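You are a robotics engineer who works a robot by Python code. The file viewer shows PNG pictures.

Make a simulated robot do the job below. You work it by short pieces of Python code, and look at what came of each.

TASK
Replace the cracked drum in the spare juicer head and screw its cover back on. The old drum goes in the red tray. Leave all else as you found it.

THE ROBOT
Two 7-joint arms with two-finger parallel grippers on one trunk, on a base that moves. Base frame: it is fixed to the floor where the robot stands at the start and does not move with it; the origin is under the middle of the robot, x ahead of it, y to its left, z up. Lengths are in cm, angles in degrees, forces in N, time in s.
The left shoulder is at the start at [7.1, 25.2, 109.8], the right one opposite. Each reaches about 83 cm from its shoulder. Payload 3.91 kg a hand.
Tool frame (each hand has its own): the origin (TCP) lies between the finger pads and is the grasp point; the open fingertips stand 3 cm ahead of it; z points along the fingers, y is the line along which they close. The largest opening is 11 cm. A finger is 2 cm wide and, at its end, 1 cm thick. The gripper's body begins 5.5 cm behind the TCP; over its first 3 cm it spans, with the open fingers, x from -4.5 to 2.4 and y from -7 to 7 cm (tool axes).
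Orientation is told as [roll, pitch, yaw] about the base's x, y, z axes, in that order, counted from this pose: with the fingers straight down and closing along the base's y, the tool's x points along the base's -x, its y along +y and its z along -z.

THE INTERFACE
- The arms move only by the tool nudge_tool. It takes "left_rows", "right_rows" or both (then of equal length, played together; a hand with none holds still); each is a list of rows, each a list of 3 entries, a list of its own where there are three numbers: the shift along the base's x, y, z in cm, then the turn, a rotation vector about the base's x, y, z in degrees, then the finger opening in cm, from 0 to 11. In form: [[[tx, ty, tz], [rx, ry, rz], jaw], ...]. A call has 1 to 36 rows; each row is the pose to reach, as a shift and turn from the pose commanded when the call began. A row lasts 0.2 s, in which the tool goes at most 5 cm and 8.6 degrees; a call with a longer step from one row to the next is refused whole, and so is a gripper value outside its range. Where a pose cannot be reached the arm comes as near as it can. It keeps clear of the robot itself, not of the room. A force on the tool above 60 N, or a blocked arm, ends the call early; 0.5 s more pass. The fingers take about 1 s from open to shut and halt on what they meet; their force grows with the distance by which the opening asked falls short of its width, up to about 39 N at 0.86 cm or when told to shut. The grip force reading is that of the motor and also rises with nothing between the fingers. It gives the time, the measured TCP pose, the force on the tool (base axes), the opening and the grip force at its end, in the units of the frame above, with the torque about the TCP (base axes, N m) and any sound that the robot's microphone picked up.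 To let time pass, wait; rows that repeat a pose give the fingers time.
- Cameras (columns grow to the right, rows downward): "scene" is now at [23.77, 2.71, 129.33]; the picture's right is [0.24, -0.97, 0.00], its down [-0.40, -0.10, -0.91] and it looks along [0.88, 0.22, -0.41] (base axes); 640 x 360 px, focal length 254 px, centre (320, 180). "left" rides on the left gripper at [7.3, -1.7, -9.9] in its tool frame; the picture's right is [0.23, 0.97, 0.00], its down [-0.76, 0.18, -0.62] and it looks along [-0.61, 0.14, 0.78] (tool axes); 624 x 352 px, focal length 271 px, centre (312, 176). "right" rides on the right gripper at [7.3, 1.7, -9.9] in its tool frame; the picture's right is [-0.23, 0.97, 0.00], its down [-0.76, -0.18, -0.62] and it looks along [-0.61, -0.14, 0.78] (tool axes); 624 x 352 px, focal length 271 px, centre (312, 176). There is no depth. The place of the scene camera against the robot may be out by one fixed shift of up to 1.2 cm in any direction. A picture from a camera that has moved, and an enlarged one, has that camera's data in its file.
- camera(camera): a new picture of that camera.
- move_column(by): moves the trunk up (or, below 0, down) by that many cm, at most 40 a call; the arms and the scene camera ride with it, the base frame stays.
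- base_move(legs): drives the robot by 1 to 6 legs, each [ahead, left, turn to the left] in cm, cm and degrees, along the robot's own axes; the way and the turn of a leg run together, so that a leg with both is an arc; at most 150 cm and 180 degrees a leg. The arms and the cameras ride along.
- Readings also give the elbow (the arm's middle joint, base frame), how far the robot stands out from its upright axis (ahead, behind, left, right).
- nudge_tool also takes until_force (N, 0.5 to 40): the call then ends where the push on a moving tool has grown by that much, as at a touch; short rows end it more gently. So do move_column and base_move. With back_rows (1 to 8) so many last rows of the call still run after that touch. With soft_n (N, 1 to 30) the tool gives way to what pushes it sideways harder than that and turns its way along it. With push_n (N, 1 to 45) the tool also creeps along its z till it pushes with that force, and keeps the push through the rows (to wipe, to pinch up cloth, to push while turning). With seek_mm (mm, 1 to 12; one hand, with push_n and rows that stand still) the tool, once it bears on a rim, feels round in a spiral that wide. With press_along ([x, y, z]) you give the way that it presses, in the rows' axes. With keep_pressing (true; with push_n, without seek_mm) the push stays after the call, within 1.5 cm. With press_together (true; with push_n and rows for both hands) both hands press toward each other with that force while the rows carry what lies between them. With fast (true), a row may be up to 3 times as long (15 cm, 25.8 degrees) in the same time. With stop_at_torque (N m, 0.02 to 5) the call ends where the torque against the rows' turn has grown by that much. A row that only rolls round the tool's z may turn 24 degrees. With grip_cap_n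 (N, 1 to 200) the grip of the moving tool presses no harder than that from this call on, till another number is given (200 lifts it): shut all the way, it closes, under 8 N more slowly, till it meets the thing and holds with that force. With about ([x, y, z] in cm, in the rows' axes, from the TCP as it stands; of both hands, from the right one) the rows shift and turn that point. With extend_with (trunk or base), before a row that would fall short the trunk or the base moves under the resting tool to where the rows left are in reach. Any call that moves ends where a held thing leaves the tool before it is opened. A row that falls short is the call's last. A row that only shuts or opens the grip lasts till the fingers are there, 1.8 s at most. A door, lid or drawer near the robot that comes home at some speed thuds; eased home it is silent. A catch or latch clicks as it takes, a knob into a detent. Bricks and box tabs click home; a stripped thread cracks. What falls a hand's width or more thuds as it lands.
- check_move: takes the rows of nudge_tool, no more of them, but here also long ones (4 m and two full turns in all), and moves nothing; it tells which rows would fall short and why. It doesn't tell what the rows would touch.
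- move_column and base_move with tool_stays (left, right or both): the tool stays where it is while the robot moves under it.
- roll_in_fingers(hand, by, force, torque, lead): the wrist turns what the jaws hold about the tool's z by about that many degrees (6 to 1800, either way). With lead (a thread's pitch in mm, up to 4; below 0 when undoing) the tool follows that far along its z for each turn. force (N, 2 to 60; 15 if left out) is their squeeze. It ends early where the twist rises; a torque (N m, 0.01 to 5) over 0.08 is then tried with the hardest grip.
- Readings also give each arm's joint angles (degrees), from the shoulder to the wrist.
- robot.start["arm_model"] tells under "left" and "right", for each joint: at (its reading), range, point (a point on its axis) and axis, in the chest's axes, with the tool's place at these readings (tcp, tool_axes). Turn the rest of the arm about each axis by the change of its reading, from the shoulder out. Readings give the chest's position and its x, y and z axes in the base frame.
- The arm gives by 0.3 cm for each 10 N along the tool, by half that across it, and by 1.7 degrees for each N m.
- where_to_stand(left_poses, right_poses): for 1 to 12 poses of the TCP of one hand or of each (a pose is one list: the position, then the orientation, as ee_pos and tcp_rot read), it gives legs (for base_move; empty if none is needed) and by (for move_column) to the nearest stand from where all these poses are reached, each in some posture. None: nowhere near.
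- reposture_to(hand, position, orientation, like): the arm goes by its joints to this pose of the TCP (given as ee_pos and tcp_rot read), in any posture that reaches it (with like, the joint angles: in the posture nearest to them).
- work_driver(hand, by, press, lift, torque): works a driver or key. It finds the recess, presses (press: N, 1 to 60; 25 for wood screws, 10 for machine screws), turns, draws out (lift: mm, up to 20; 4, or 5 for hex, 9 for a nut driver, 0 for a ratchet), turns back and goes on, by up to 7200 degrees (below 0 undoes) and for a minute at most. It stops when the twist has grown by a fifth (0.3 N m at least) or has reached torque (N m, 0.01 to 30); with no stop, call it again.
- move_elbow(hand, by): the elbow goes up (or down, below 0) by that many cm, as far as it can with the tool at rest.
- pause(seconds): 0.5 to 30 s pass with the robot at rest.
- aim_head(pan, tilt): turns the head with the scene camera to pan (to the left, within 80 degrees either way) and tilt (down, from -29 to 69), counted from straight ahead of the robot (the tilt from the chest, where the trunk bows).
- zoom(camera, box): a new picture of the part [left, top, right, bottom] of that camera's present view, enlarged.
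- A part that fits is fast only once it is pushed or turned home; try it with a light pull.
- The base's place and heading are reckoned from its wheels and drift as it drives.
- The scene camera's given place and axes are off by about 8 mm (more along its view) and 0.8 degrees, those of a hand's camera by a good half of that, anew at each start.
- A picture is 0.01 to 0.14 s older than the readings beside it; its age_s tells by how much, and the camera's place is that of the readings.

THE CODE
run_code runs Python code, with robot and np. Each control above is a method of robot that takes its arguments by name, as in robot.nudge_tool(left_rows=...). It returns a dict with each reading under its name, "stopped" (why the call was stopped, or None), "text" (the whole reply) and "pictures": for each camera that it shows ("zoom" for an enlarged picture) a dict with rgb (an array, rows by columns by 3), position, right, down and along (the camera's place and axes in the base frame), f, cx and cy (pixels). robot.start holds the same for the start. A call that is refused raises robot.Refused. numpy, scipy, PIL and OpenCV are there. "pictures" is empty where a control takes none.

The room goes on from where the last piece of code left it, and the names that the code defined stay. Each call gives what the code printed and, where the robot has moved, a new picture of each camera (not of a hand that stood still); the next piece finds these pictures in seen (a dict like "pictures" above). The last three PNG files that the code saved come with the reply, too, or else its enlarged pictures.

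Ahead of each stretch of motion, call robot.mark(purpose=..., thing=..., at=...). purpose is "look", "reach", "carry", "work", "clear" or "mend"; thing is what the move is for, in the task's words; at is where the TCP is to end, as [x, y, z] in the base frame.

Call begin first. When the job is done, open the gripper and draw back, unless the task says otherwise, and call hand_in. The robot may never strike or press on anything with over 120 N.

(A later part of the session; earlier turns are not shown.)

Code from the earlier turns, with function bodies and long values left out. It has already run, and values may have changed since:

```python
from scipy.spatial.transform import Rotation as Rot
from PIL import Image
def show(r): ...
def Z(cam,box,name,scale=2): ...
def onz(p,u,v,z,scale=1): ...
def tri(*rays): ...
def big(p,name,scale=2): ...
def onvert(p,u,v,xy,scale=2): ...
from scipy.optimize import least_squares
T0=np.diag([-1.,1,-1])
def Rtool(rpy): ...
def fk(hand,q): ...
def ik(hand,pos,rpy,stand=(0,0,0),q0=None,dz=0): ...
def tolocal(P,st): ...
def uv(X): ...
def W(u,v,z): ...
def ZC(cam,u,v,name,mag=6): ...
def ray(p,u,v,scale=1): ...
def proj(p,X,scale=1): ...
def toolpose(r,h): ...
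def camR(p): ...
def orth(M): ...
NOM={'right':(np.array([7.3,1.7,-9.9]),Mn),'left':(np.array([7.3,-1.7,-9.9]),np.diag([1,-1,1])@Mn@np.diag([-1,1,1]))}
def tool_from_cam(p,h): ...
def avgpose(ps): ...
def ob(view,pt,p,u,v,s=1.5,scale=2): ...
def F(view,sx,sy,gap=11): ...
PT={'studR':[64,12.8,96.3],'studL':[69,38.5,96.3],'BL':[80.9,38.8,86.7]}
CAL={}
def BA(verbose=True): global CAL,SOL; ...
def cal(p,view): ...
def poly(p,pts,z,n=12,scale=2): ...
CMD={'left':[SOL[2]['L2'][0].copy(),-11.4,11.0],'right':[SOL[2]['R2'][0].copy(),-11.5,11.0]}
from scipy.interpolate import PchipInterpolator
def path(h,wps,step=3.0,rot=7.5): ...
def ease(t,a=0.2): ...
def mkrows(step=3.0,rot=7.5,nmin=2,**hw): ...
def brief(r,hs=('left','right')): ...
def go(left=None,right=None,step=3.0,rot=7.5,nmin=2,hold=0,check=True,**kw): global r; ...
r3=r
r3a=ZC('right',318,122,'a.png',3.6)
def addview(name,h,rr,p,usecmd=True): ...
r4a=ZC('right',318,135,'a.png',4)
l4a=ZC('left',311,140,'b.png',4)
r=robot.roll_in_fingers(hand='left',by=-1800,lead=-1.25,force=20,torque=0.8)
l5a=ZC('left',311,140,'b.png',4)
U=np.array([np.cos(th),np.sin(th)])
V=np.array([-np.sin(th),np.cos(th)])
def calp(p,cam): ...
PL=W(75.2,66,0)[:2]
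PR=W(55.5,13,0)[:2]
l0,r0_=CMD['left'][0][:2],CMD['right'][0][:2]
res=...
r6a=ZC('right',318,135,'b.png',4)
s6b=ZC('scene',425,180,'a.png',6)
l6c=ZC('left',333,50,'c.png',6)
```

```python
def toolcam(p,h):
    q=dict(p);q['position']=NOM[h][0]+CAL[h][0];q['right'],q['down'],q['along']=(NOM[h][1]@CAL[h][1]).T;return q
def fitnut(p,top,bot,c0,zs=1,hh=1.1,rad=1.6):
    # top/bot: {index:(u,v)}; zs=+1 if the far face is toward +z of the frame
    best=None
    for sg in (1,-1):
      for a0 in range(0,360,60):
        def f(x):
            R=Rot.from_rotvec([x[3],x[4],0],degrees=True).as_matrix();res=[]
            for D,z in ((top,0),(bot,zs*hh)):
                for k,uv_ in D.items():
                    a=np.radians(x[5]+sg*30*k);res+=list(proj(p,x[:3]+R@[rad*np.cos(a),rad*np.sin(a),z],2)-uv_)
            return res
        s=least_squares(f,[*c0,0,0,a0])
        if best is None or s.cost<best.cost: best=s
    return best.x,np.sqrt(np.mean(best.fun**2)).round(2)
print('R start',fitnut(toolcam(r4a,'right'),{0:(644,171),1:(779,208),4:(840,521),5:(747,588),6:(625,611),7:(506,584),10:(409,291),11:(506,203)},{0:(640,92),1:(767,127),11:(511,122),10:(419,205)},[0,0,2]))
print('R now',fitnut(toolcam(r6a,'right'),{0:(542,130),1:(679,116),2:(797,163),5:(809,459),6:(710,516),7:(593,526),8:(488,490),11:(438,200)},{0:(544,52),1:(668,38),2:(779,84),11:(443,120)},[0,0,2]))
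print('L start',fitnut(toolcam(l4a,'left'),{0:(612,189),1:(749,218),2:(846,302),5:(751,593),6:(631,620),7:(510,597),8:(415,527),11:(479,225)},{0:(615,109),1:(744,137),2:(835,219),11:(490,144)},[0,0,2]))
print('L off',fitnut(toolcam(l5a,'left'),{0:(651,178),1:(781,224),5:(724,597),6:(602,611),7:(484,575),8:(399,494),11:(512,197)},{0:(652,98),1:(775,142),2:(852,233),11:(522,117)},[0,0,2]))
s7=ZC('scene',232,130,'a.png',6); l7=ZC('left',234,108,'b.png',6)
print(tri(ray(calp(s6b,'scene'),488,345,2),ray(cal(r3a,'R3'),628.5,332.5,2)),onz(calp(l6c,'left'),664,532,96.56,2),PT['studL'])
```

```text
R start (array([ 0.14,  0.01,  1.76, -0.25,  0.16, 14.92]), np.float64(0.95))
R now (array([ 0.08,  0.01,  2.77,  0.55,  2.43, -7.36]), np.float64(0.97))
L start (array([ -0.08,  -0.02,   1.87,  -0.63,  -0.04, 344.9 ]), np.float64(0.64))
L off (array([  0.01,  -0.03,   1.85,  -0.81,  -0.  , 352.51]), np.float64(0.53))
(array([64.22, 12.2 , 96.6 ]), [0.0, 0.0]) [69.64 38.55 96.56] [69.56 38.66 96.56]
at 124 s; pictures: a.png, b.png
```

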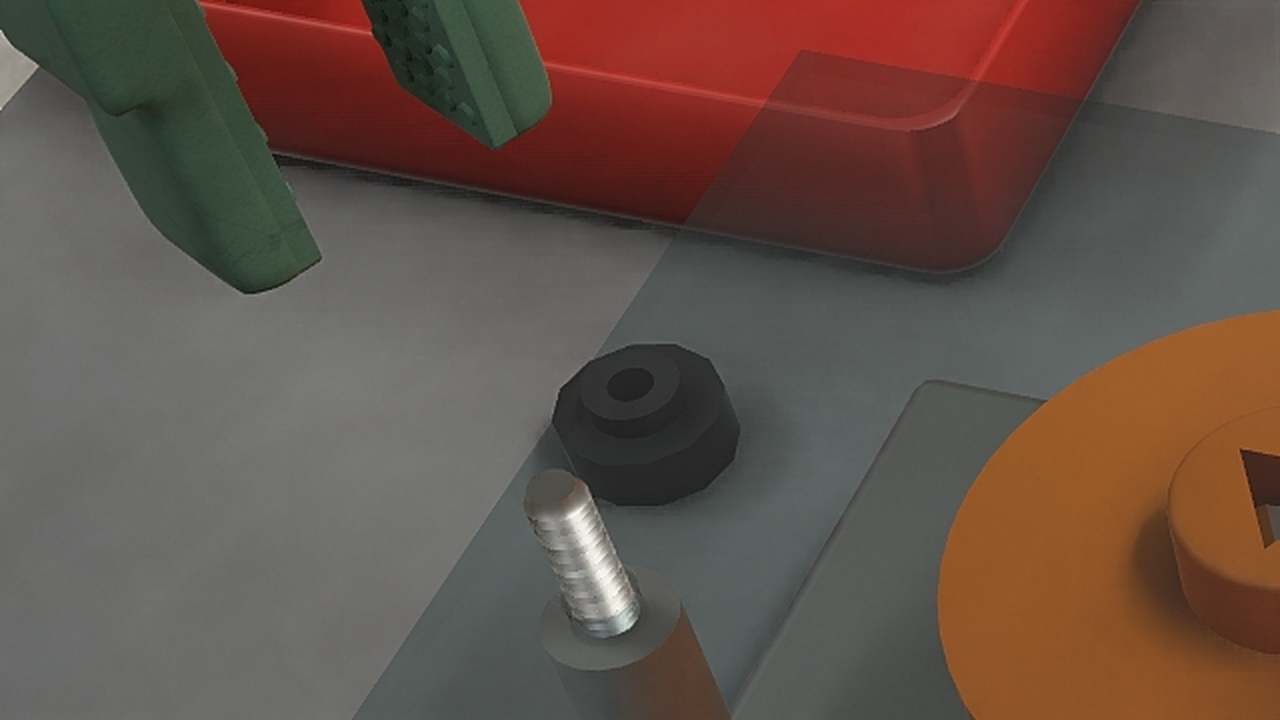

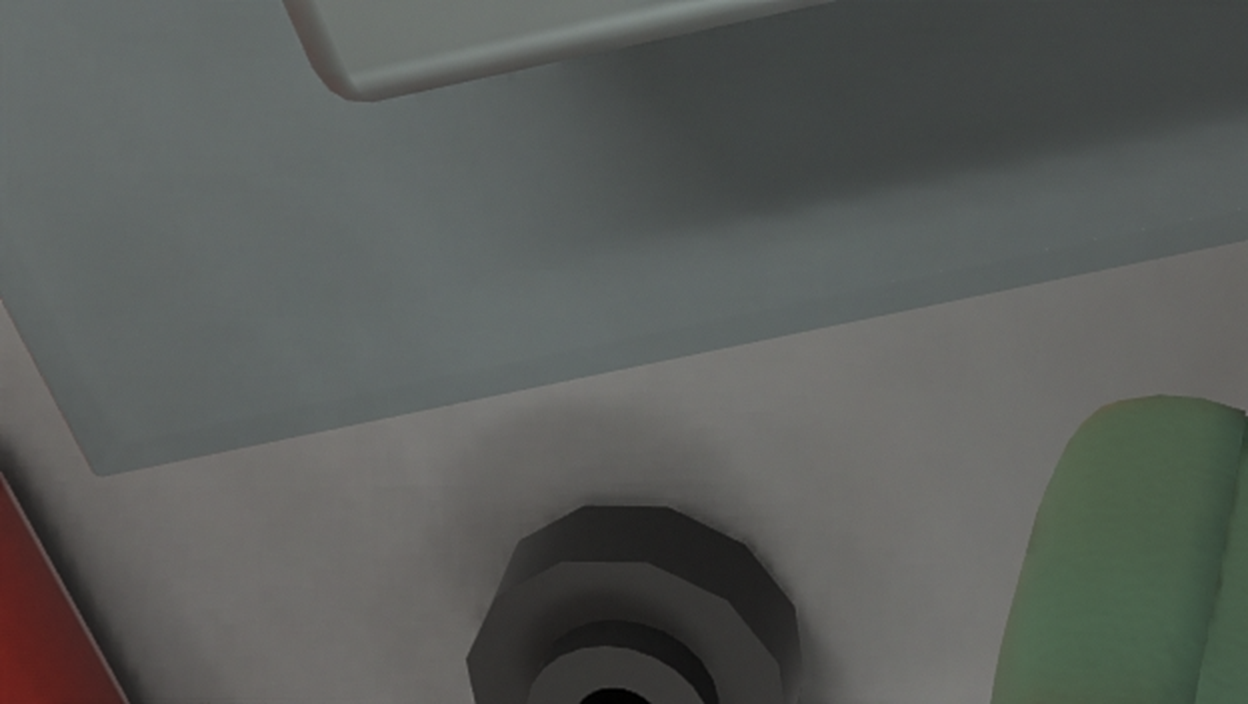

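```python
robot.mark(purpose='carry',thing='right cover nut',at=[*PR,86.4])
res=go(right=[[*W(57,16,100.5),30,2.4],[*W(55.7,13.3,95),18,2.4],[*PR,90,10.7,2.4],[*PR,87.3,10.7,2.4]],step=2.0)
if res and r['stopped'] is None:
    go(right=[[*PR,85.8,10.7,2.4]],step=0.12,until_force=2)
r8a=ZC('right',318,135,'a.png',4)
l8=ZC('left',232,135,'b.png',6)
```

```text
t 126.8 stopped: None
  right [57.22, 1.93, 87.3] [0.2, -0.6, 10.9] F [0.0, 0.3, 0.3] T [-0.04, -0.03, -0.01] gap 2.86 grip 20.5 q [112.8, 46.5, -88.9, 132.0, -97.0, 89.8, -117.1]
   {"right joints allow a turn about the tool's z of": [290.0, -50.0]} base [23.55, 25.74, -11.6] chest [29.0, 24.76, 110.63]
t 129.4 stopped: stopped in row 11 (right hand): the force on the tool changed by as much as was asked; the commanded pose now lies on the row's line, as far along as the tool got
  right [56.92, 1.76, 86.46] [0.2, -0.6, 10.9] F [0.0, 0.0, -0.6] T [0.01, 0.02, 0.02] gap 2.86 grip 20.3 q [111.8, 46.7, -89.5, 132.1, -98.4, 89.2, -117.2]
   {"right joints allow a turn about the tool's z of": [290.0, -50.0], 'stopped in row 11 (right hand)': "the force on the tool changed by as much as was asked; the commanded pose now lies on the row's line, as far along as the tool got"} base [23.55, 25.74, -11.6] chest [29.0, 24.77, 110.63]
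at 129 s; pictures: scene, right, a.png, b.png
```

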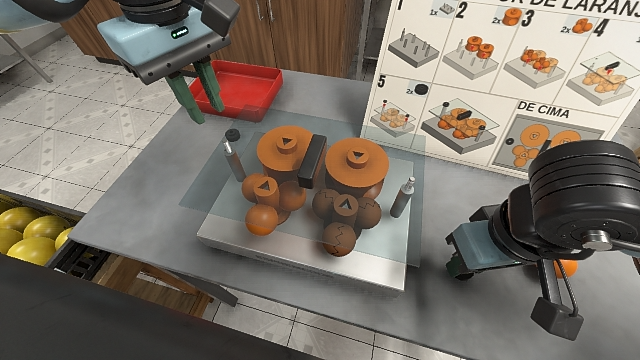

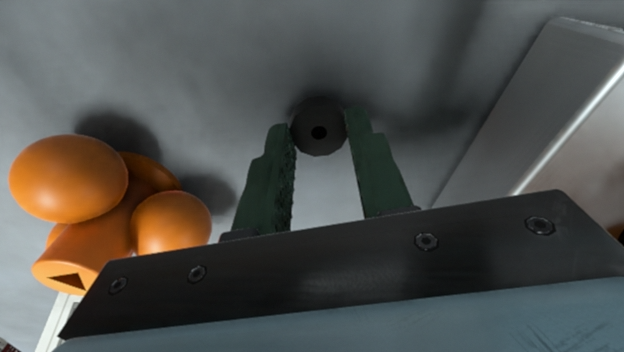

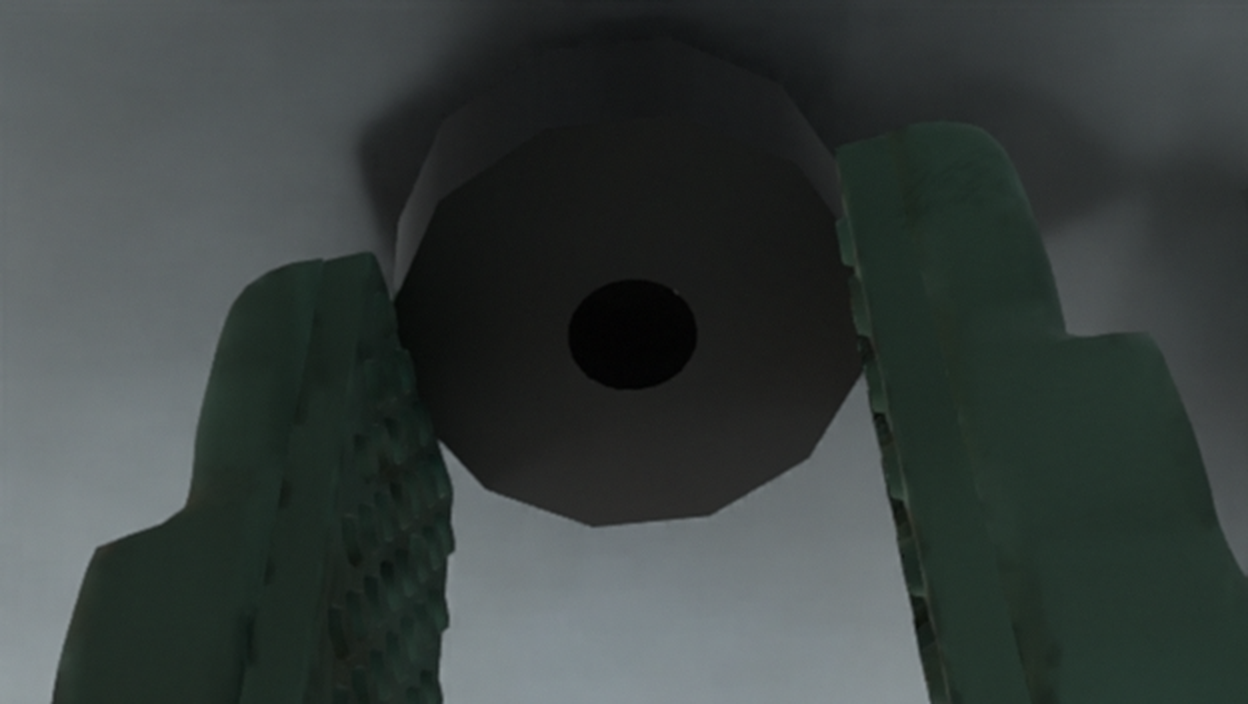

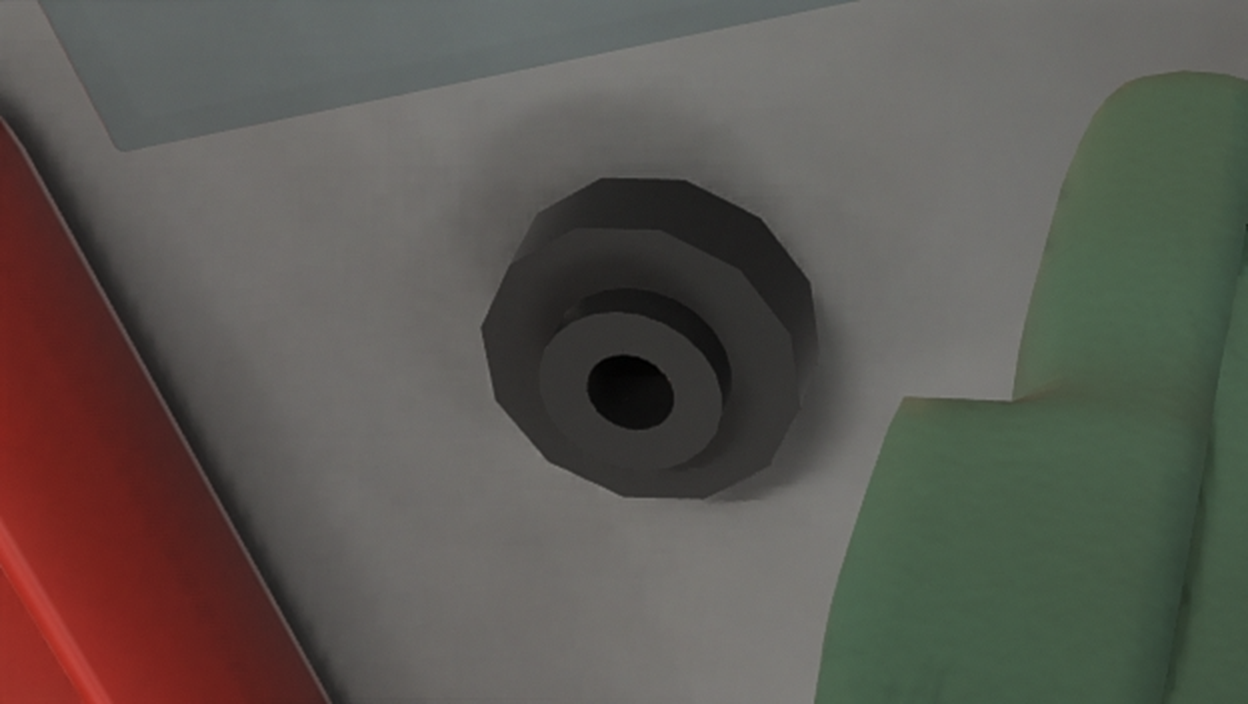

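```python
r8=r
NRt=np.array(PR)
ND=(PT['new0']+PT['new1']+PT['new2'])/3
x,e=tri(ray(calp(l8,'left'),630,392,2),ray(calp(s7,'scene'),630,384,2));print(x,uv(x),e)
vs=[(580,229),(662,229),(740,269),(792,333),(801,406),(772,466),(705,499),(624,497),(548,462),(494,399),(481,327),(512,264)]
for z in (83.0,83.1,83.2): print(poly(calp(l8,'left'),vs,z))
print(tool_from_cam(r8a,'right')[0])
robot.mark(purpose='clear',thing='right cover nut',at=[float(ND[0]),float(ND[1]),95.0])
c=CMD['right'][0].copy();CMD['right'][0]=c=(c+np.array([*PR,86.46]))/2;CMD['right'][1]=10.8
go(right=[[*c,10.8,4.6]],nmin=1)
go(right=[[*c[:2],89,10.8,4.6],[*W(57,11,94.5),10.8,5],[*ND[:2],95,10.8,5.5]],step=2.5)
```

```text
[84.68 45.65 83.07] [73.99 61.49 83.07] [0.05, 0.05]
(array([84.45, 45.43, 83.  ]), np.float64(1.6197314102742704), np.float64(-10.043104616767401))
(array([84.4 , 45.39, 83.1 ]), np.float64(1.6141838561492399), np.float64(-10.043104616767375))
(array([84.35, 45.35, 83.2 ]), np.float64(1.6086363020242045), np.float64(-10.043104616767344))
[56.94  1.73 86.38]
t 129.9 stopped: None
  right [56.92, 1.76, 86.46] [0.2, -0.6, 10.9] F [-0.8, 0.2, -1.2] T [0.0, 0.03, 0.05] gap 4.59 grip 0.0 q [111.8, 46.7, -89.5, 132.1, -98.4, 89.2, -117.2]
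   {'left_mean force': [0.14, 0.19, 0.15], 'right_mean force': [0.18, -0.05, -0.08], "right joints allow a turn about the tool's z of": [290.0, -50.0]} base [23.55, 25.74, -11.6] chest [29.0, 24.76, 110.63]
t 132.3 stopped: None
  right [61.8, -11.06, 95.15] [0.1, -0.7, 10.6] F [-0.9, -0.4, 0.1] T [-0.01, -0.01, -0.01] gap 5.5 grip 0.1 q [119.4, 60.8, -81.0, 118.8, -86.5, 97.0, -144.1]
   {"right joints allow a turn about the tool's z of": [310.0, -20.0]} base [23.55, 25.74, -11.6] chest [29.0, 24.76, 110.64]
at 132 s; pictures: scene, right
```

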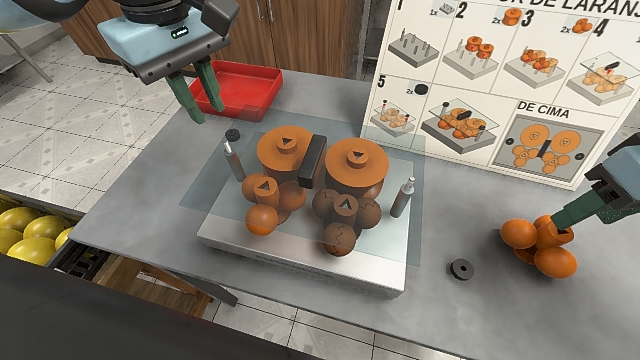

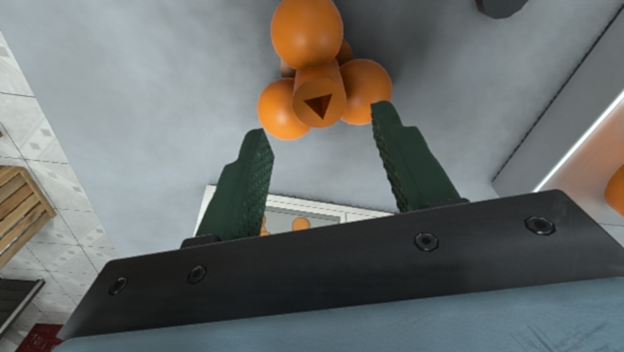

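```python
r9=r;R9=seen['right'];r9a=ZC('right',320,85,'c.png',3)
import cv2,itertools
print(r3['pictures'].keys())
def boxpts(lo,hi): return np.array(list(itertools.product(*zip(lo,hi))),float)
def handboxes(h):
    B=[boxpts([-4.5,-7,-8.5],[2.4,7,-5.5]),boxpts([-5,-5.5,-13],[3,5.5,-8.5]),boxpts([-4.5,-4.5,-24],[4.5,4.5,-13])]
    B.append(NOM[h][0]+boxpts([-2.3,-2.3,-2.5],[2.3,2.3,.2])@NOM[h][1].T);return B
def overlay(rr,name):
    p=calp(rr['pictures']['scene'],'scene');im=cv2.resize(p['rgb'],None,fx=2,fy=2,interpolation=cv2.INTER_CUBIC)
    for h in ('left','right'):
        P,R=toolpose(rr,h)
        for b in handboxes(h):
            q=proj(p,P+b@R.T,2).astype(int)
            for i in range(8):
                for k in (1,2,4):
                    if not i&k: cv2.line(im,tuple(map(int,q[i])),tuple(map(int,q[i|k])),(255,255,0),1)
    Image.fromarray(im).save(name)
if r3['pictures']: overlay(r3,'a.png');overlay(r8,'b.png')
st=tuple(r['robot x, y, heading']);qc=r['left_joint angles']
for nm,xy,ps,p_ in [('A',(84.35,45.35),95,45),('A',(84.35,45.35),125,45),('A',(84.35,45.35),-55,-45),('A',(84.35,45.35),-25,-45),('S',W(62,71,0)[:2],35,-45),('S',W(62,71,0)[:2],35,45),('S',W(62,71,0)[:2],50,-45),('S',W(62,71,0)[:2],50,45),('E',PL,35,-45),('E',PL,10,-45)]:
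    R=Rtool([0,p_,ps]);P=np.array([*xy,83])-R[:,2]*3
    q,e,el=ik('left',P,[0,p_,ps],st,q0=qc);print(nm,ps,p_,q.round(0),round(e,2),'elbow',uv(el).round(0),'wrist',uv(P-19*R[:,2]).round(0))
```

```text
dict_keys([])
A 95 45 [ 93.  66. -72.  88. 120. -58. 113.] 0.0 elbow [ 40.  84. 103.] wrist [69. 76. 99.]
A 125 45 [ 97.  75. -83. 108.  91. -34. 164.] 0.0 elbow [ 36.  86. 106.] wrist [62. 72. 99.]
A -55 -45 [ 96.  75. -82. 108.  91. -34. -16.] 0.0 elbow [ 36.  86. 106.] wrist [62. 72. 99.]
A -25 -45 [107.  73. -97. 121.  39. -44.  57.] 0.0 elbow [ 38.  86. 107.] wrist [59. 65. 99.]
S 35 -45 [ 108.   73. -102.  138.   29.  -97.  116.] 0.0 elbow [ 37.  86. 107.] wrist [51. 60. 99.]
S 35 45 [  97.   62.  -74.   70.  118. -108.   57.] 0.0 elbow [ 42.  83. 103.] wrist [73. 82. 99.]
S 50 -45 [ 111.   66. -104.  132.   38. -107.  130.] 0.0 elbow [ 41.  84. 107.] wrist [55. 57. 99.]
S 50 45 [ 95.  68. -75.  75. 125. -98.  67.] 0.0 elbow [ 39.  85. 104.] wrist [69. 85. 99.]
E 35 -45 [ 116.   52. -105.  112.   38.  -91.  114.] 0.0 elbow [ 48.  79. 107.] wrist [64. 55. 99.]
E 10 -45 [ 111.   64. -101.  119.   31.  -72.   92.] 0.0 elbow [ 42.  84. 107.] wrist [61. 60. 99.]
at 132 s; pictures: c.png
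```

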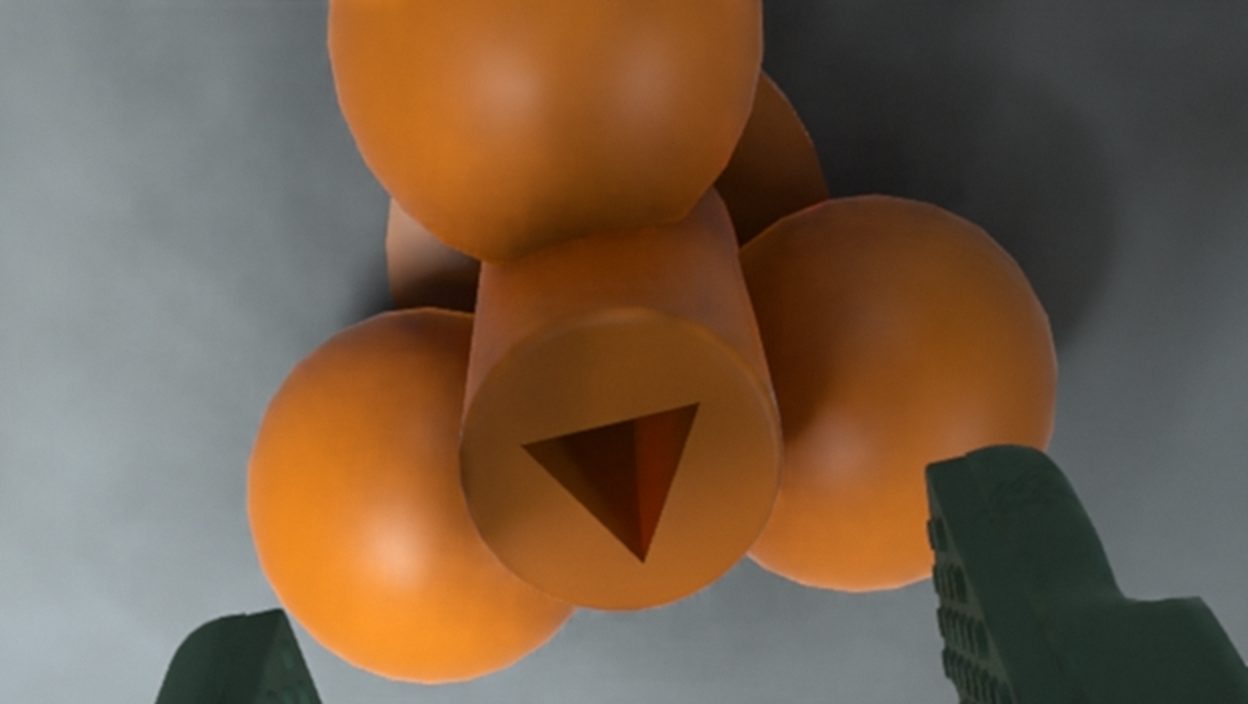

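```python
rr=dict(r9);rr['pictures']={'scene':seen['scene'] if 'scene' in seen else robot.camera(camera='scene')['pictures']['scene']}
overlay(rr,'a.png')
ZT=82.05
OB={'table':([44,-22,70],[101,78.5,ZT]),'tray':([78.8,56,82],[95.7,76.5,86]),'base':([49,22.1,82],[72.3,54.2,86.7]),'cover':([50.1,22.5,94.2],[70.9,53.6,94.7]),'studL':([59.6,50.7,86],[61.5,52.6,96.6])}
def dense(b,n=7):
    t=np.linspace(0,1,n);o=b[0];return np.array([o+a*(b[4]-o)+c*(b[2]-o)+d*(b[1]-o) for a in t for c in t for d in t])
HP={h:[dense(b) for b in handboxes(h)] for h in ('left','right')}
M_uv=np.array([[*U,0],[*V,0],[0,0,1]])
def clear(h,P,R):
    out={}
    for k,(lo,hi) in OB.items():
        ds=[np.linalg.norm(np.maximum(np.maximum(lo-X,X-hi),0),axis=1).min() for X in [(P+b@R.T)@M_uv.T for b in HP[h]]]
        out[k]=(round(float(min(ds)),1),'bhwc'[int(np.argmin(ds))])
    return out
for nm,xy,ps,p_ in [('A',(84.35,45.35),95,45),('A',(84.35,45.35),110,45),('A',(84.35,45.35),125,45),('S',W(62,71,0)[:2],35,-45),('S',W(62,71,0)[:2],35,45),('S',W(61,70,0)[:2],30,-45),('S',W(61,70,0)[:2],30,45),('E',W(75.2,70,0)[:2],30,-45),('E',W(75.2,70,0)[:2],20,-45)]:
    R=Rtool([0,p_,ps]);P=np.array([*xy,82.9])-R[:,2]*3
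    print(nm,ps,p_,clear('left',P,R))
```

```text
A 95 45 {'table': (3.7, 'b'), 'tray': (0.9, 'b'), 'base': (9.9, 'b'), 'cover': (9.5, 'c'), 'studL': (11.5, 'b')}
A 110 45 {'table': (3.7, 'b'), 'tray': (3.3, 'b'), 'base': (8.0, 'b'), 'cover': (8.4, 'b'), 'studL': (9.5, 'b')}
A 125 45 {'table': (3.7, 'b'), 'tray': (5.4, 'b'), 'base': (6.2, 'b'), 'cover': (6.5, 'b'), 'studL': (7.7, 'b')}
S 35 -45 {'table': (2.2, 'c'), 'tray': (15.0, 'b'), 'base': (1.5, 'c'), 'cover': (1.0, 'w'), 'studL': (5.7, 'h')}
S 35 45 {'table': (3.7, 'b'), 'tray': (4.3, 'b'), 'base': (15.6, 'b'), 'cover': (16.1, 'c'), 'studL': (17.6, 'c')}
S 30 -45 {'table': (2.2, 'c'), 'tray': (16.5, 'b'), 'base': (1.3, 'c'), 'cover': (0.9, 'w'), 'studL': (5.8, 'b')}
S 30 45 {'table': (3.7, 'b'), 'tray': (5.0, 'b'), 'base': (14.0, 'b'), 'cover': (14.5, 'b'), 'studL': (16.0, 'c')}
E 30 -45 {'table': (2.2, 'c'), 'tray': (4.5, 'b'), 'base': (1.3, 'c'), 'cover': (0.9, 'w'), 'studL': (1.3, 'w')}
E 20 -45 {'table': (2.2, 'c'), 'tray': (5.8, 'b'), 'base': (3.1, 'c'), 'cover': (2.8, 'w'), 'studL': (2.8, 'w')}
at 132 s; pictures: a.png
```

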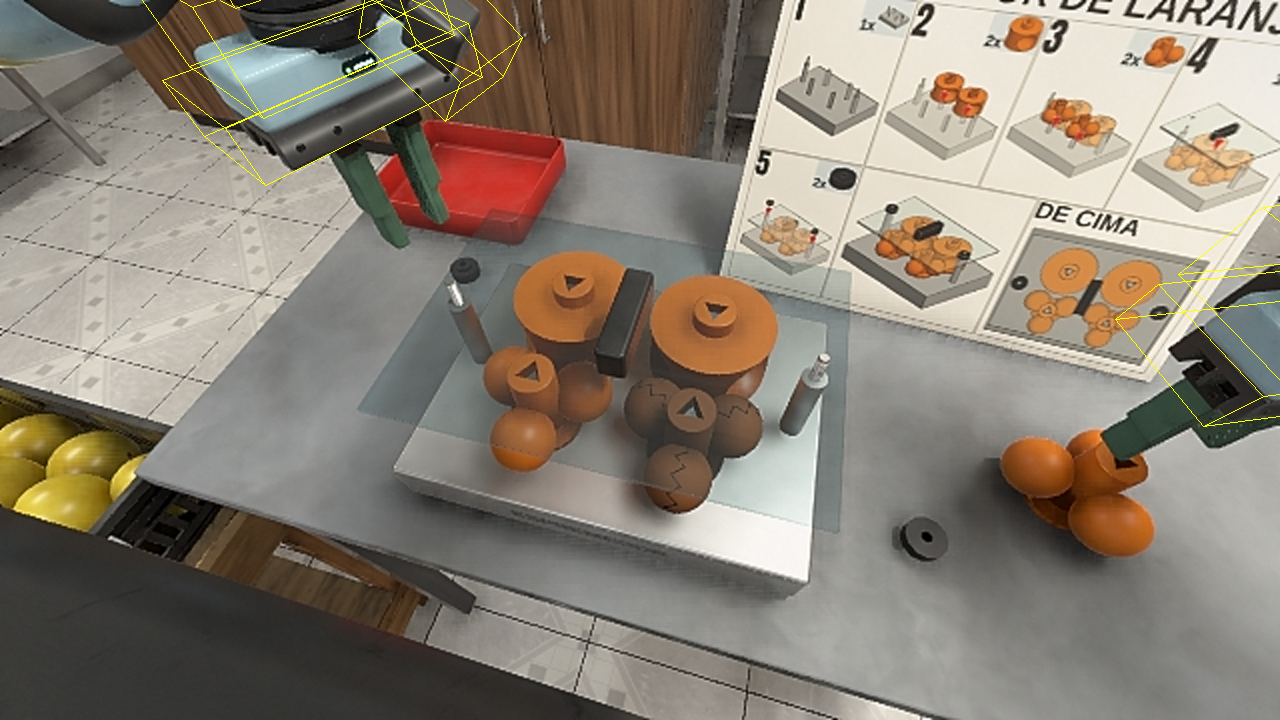

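```python
RC={'left':Rtool(r['left_tcp_rot'])}
TIP=np.array([0,0,3.])
def rows6(h,wps,piv,step=3.,rot=7.8,P0=None,R0_=None,j0=None):
    # wps: [x,y,z of the pivot, yaw, pitch, jaw]
    P0=CMD[h][0] if P0 is None else P0;R0_=RC[h] if R0_ is None else R0_;j0=CMD[h][2] if j0 is None else j0
    e=Rot.from_matrix(R0_@T0).as_euler('xyz',degrees=True)
    A=np.array([[*(P0+R0_@piv),e[2],e[1],j0,e[0]]]+[[*w,0] for w in wps],float);d=np.diff(A,axis=0)
    c=np.maximum(np.maximum(np.linalg.norm(d[:,:3],axis=1)/step,np.linalg.norm(d[:,3:5],axis=1)/rot),0.8)
    s=np.r_[0,np.cumsum(c)];f=PchipInterpolator(s/s[-1],A);n=max(1,int(np.ceil(s[-1]*1.1)))
    while True:
        B=f(ease(np.arange(n+1)/n,0.15));Rs=[Rtool([b[6],b[4],b[3]]) for b in B];Ps=np.array([b[:3]-R@piv for b,R in zip(B,Rs)])
        if np.linalg.norm(np.diff(Ps,axis=0),axis=1).max()<4.9 and max(np.degrees(Rot.from_matrix(a@b.T).magnitude()) for a,b in zip(Rs[1:],Rs))<8.5: break
        n+=1
    return [[[float(x) for x in P-P0],[float(x) for x in Rot.from_matrix(R@R0_.T).as_rotvec(degrees=True)],float(b[5])] for P,R,b in zip(Ps[1:],Rs[1:],B[1:])],Ps,Rs
def go6(h,wps,piv,step=3.,rot=7.8,dry=False,**kw):
    global r
    rows,Ps,Rs=rows6(h,wps,piv,step,rot)
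    cl=[clear(h,P,R) for P,R in zip(Ps,Rs)];m={k:min(c[k] for c in cl) for k in OB};print(len(rows),'rows',m)
    t=robot.check_move(**{h+'_rows':rows})['text']
    if dry or not t.startswith('every row') or min(v[0] for v in m.values())<0.5: print('NOT MOVED:',t);return None
    r=robot.nudge_tool(**{h+'_rows':rows},**kw);RC[h]=Rs[-1]
    CMD[h]=[Ps[-1] if r['stopped'] is None else np.array(r[h+'_ee_pos']),wps[-1][3],wps[-1][5]]
    brief(r,[h]);return r
G1=np.array([-1,0,3])+0.4*np.array([.707,0,-.707])-0.1*np.array([-.707,0,-.707])
G2=np.array([0.43,0,2.58])
NA=np.array([84.35,45.35,ZT+0.55])
robot.mark(purpose='mend',thing='fallen left cover nut',at=[float(a) for a in NA-Rtool([0,45,95])@G1])
go6('left',[[*W(70,61.5,97),72,15,4.5],[*W(73.3,61.8,90),90,38,5],[*(NA+[0,0,2.6]),95,45,5]],G1,step=2.5)
l10=ZC('left',311,150,'a.png',3);s10=ZC('scene',222,122,'b.png',5)
```

```text
12 rows {'table': (6.3, 'b'), 'tray': (2.5, 'b'), 'base': (10.7, 'b'), 'cover': (9.2, 'b'), 'studL': (11.0, 'b')}
t 135.2 stopped: None
  left [84.21, 46.79, 87.56] [0.1, 45.1, 95.4] F [-0.8, -0.3, -0.2] T [0.03, -0.04, -0.03] gap 5.07 grip 0.0 q [93.6, 66.5, -69.5, 90.3, 119.0, -60.5, 117.2]
   {"left joints allow a turn about the tool's z of": [290.0, -60.0]} base [23.55, 25.74, -11.6] chest [28.99, 24.77, 110.66]
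at 135 s; pictures: scene, left, a.png, b.png
```

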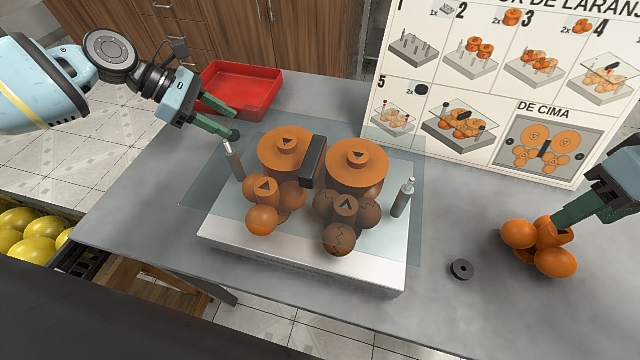

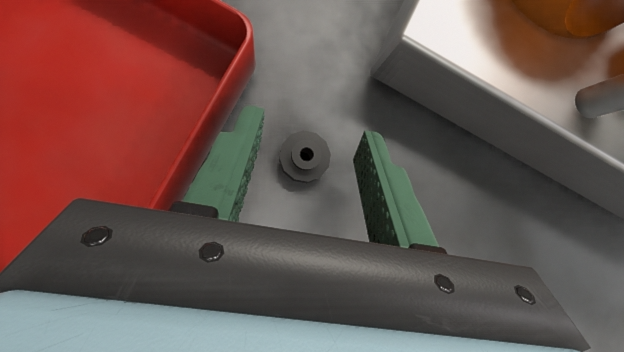

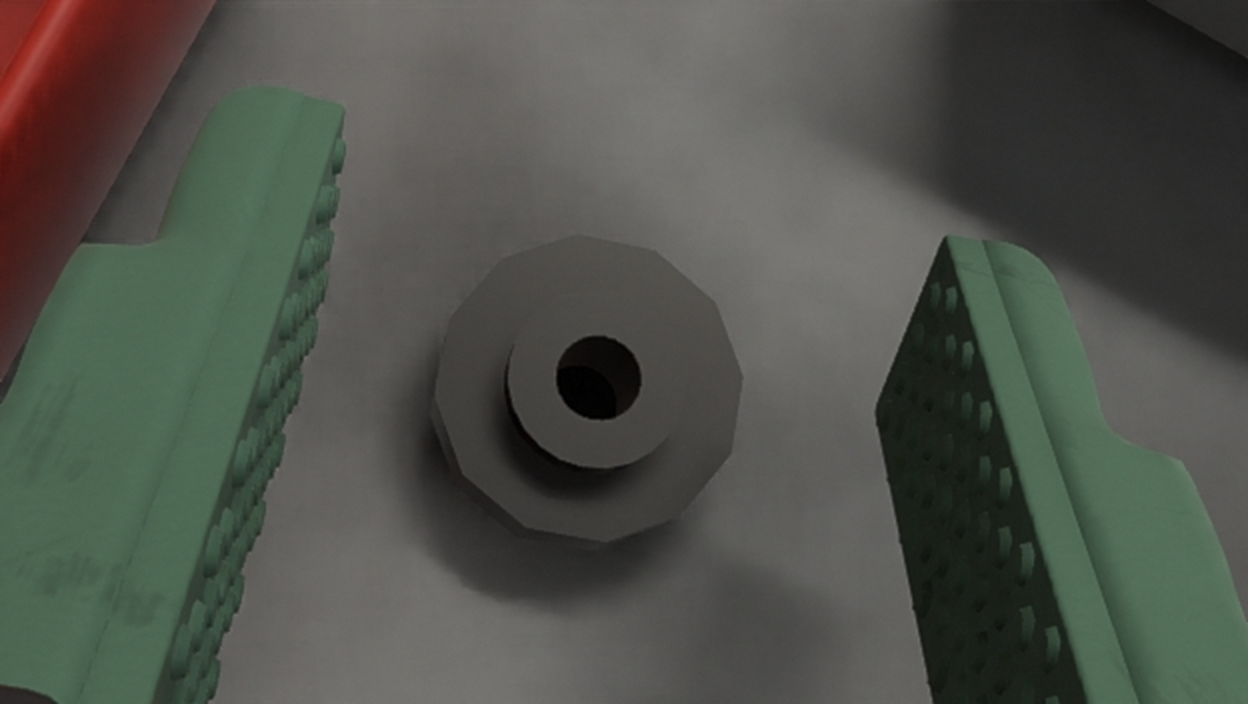

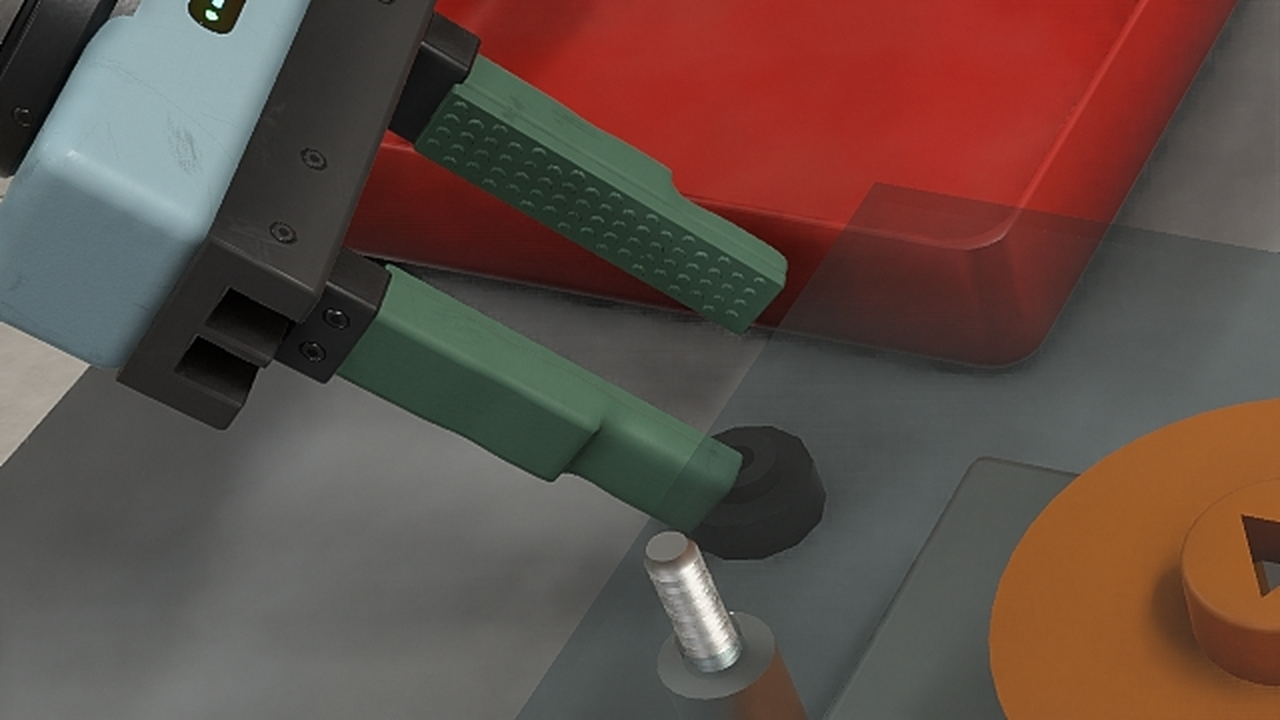

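```python
vs=[(580,234),(656,250),(714,301),(743,376),(731,456),(682,517),(606,542),(525,526),(462,472),(435,395),(450,316),(504,258)]
x,e=fitnut(toolcam(l10,'left'),dict(enumerate(vs)),{},[-2,0,4]);print(x,e)
P,R=avgpose([toolpose(r,'left'),tool_from_cam(l10,'left')]);print(P,CMD['left'][0],'face',P+R@x[:3])
print(poly(calp(l10,'left'),vs,83.15))
print(tri(ray(calp(l10,'left'),598.5,377.5,2),ray(calp(l8,'left'),630,392,2),ray(calp(s7,'scene'),630,384,2)))
print('tip seen',[proj(calp(s10,'scene'),P+R@[sx*.97,-(5.05/2+.1),3],2) for sx in (1,-1)])
```

```text
[ -2.03   0.09   4.06   0.85 -45.82 -14.22] 1.01
[84.23 46.79 87.57] [84.22 46.86 87.63] face [84.26 45.33 83.26]
(array([84.26, 45.3 , 83.15]), np.float64(1.608938561224748), np.float64(-10.296818342548539))
(array([84.27, 45.36, 83.64]), [0.05, 0.11, 0.13])
tip seen [array([785.61, 284.08]), array([741.59, 333.48])]
at 135 s; pictures: none, as the robot has not moved
```

```python
CMD['left'][0]=P
NA=np.array([84.26,45.32,82.63])
go6('left',[[*NA,94.7,45,4.4]],G1,step=0.4,until_force=3)
c=CMD['left'][0];go(left=[[*c,CMD['left'][1],2.4]],nmin=1,hold=1)
l11=ZC('left',311,160,'a.png',3)
```

```text
7 rows {'table': (3.7, 'b'), 'tray': (0.8, 'b'), 'base': (9.4, 'b'), 'cover': (8.9, 'c'), 'studL': (11.0, 'b')}
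t 137.1 stopped: None
  left [83.96, 46.95, 85.14] [0.3, 45.1, 95.0] F [-0.8, 0.5, -1.0] T [0.01, -0.03, -0.01] gap 4.5 grip 0.1 q [90.8, 65.8, -69.7, 89.2, 119.1, -58.9, 114.3]
   {"left joints allow a turn about the tool's z of": [290.0, -60.0]} base [23.55, 25.74, -11.6] chest [28.99, 24.77, 110.66]
t 138.1 stopped: None
  left [83.96, 46.95, 85.12] [0.3, 45.1, 95.0] F [-0.3, -0.2, 0.3] T [-0.01, 0.01, 0.0] gap 2.9 grip 23.1 q [90.8, 65.8, -69.7, 89.1, 119.1, -58.9, 114.3]
   {'left_mean force': [0.13, 0.08, -0.21], 'right_mean force': [-0.18, 0.06, 0.08], "left joints allow a turn about the tool's z of": [290.0, -60.0]} base [23.55, 25.74, -11.6] chest [28.99, 24.77, 110.66]
at 138 s; pictures: scene, left, a.png
```

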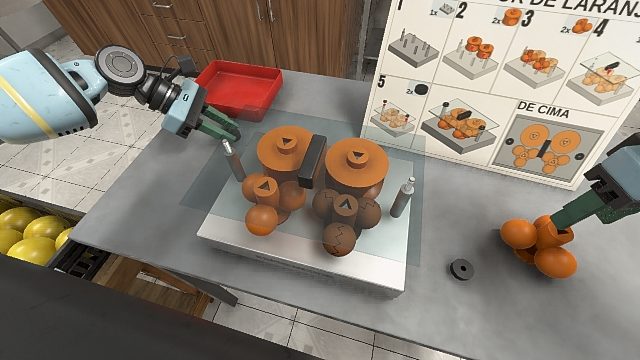

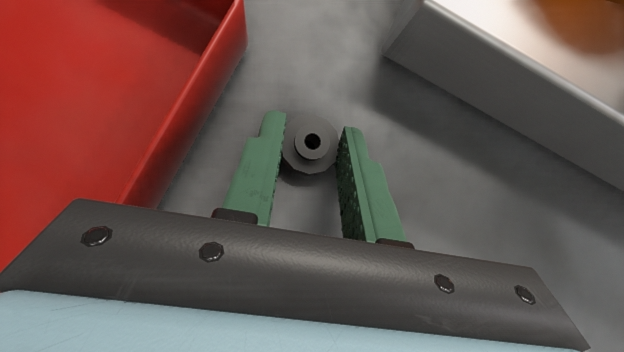

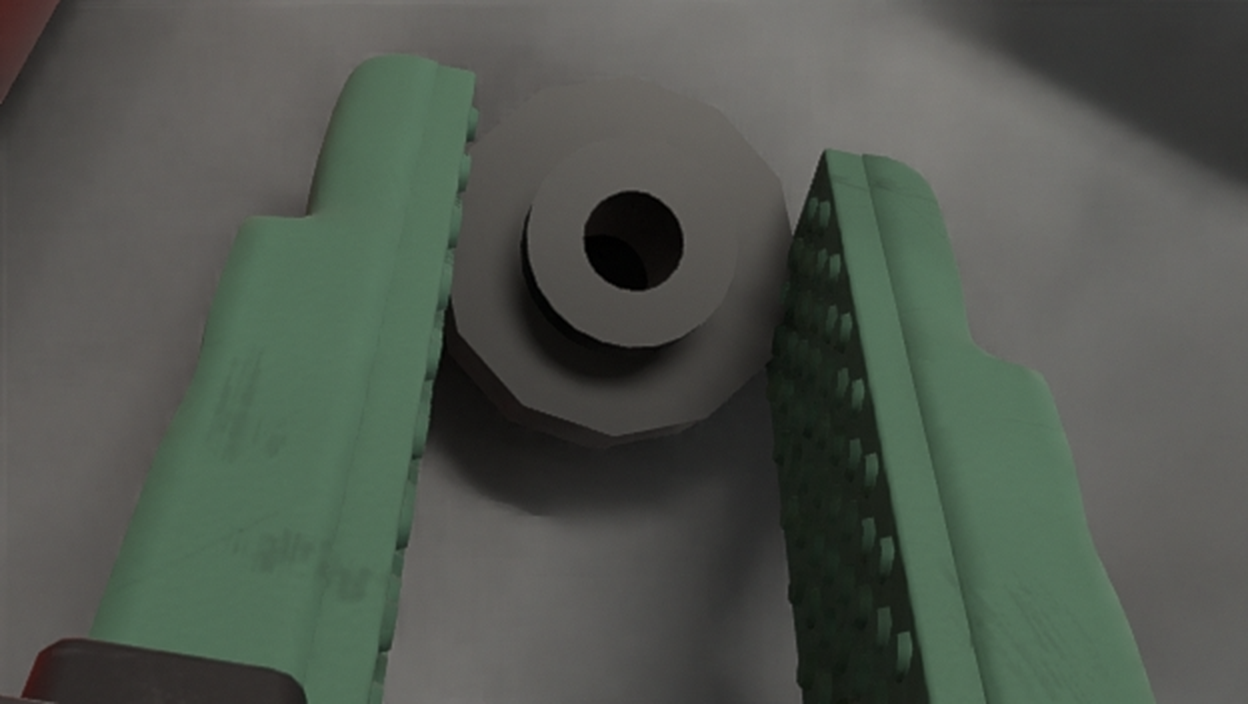

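```python
x,e=fitnut(toolcam(l11,'left'),{0:(626,77),1:(717,110),2:(783,183),5:(708,418),6:(615,436),7:(521,404),8:(457,332)},{},[-.3,0,2.4]);print(x,e,G1+0.55*np.array([.707,0,-.707]))
for (u,v,ps) in [(63,71.5,22),(63,72,28),(62,72,33)]:
    Sx=W(u,v,ZT+1.545)
    rows,Ps,Rs=rows6('left',[[*(NA+[0,0,1.5]),94,43,2.4],[*W(68,67,86.5),60,0,2.4],[*Sx[:2],85,ps,-43,2.4],[*Sx,ps,-45,2.4],[*Sx[:2],86,ps,0,2.4],[*Sx,ps,45,2.4]],G1)
    cl=[clear('left',P,R) for P,R in zip(Ps,Rs)];print(u,v,ps,len(rows),{k:min(c[k] for c in cl) for k in OB})
    print(robot.check_move(left_rows=rows[::-2][::-1])['text'])
```

```text
[ -0.03  -0.04   2.25   0.59 -49.43  -6.38] 1.5 [-0.26  0.    2.4 ]
63 71.5 22 40 {'table': (2.3, 'c'), 'tray': (0.8, 'b'), 'base': (4.1, 'c'), 'cover': (1.6, 'c'), 'studL': (2.3, 'c')}
every row is in reach
63 72 28 39 {'table': (2.3, 'c'), 'tray': (0.8, 'b'), 'base': (3.4, 'c'), 'cover': (1.5, 'c'), 'studL': (2.4, 'c')}
every row is in reach
62 72 33 39 {'table': (2.3, 'c'), 'tray': (0.8, 'b'), 'base': (2.6, 'c'), 'cover': (1.3, 'c'), 'studL': (2.2, 'c')}
every row is in reach
at 138 s; pictures: scene
```

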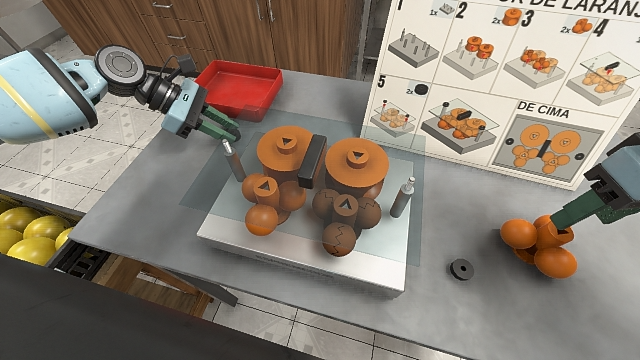

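```python
Sx=np.array(W(63,71,ZT+1.545));ps=22
robot.mark(purpose='mend',thing='fallen left cover nut',at=[float(a) for a in Sx-Rtool([0,-45,ps])@G1])
go6('left',[[*(NA+[-0.3,0.3,1.6]),94,43,2.4],[*W(68,68.5,85.5),58,0,2.4],[*Sx[:2],84.8,ps,-45,2.4]],G1,step=2,rot=7.3)
l12=ZC('left',311,145,'a.png',3.5)
pp=proj(calp(robot.camera(camera='scene')['pictures']['scene'],'scene'),[*Sx[:2],84.8]);s12=ZC('scene',*pp,'b.png',6)
```

```text
20 rows {'table': (3.5, 'c'), 'tray': (0.8, 'b'), 'base': (3.3, 'c'), 'cover': (2.0, 'c'), 'studL': (3.0, 'c')}
t 142.5 stopped: None
  left [73.58, 56.25, 86.33] [-0.4, -45.1, 22.3] F [-0.4, -0.5, -0.8] T [-0.01, -0.03, 0.01] gap 2.9 grip 23.0 q [98.8, 80.9, -90.8, 140.8, 25.7, -85.9, 101.7]
   {"left joints allow a turn about the tool's z of": [280.0, -70.0]} base [23.55, 25.74, -11.6] chest [29.0, 24.77, 110.62]
at 143 s; pictures: scene, left, a.png, b.png
```

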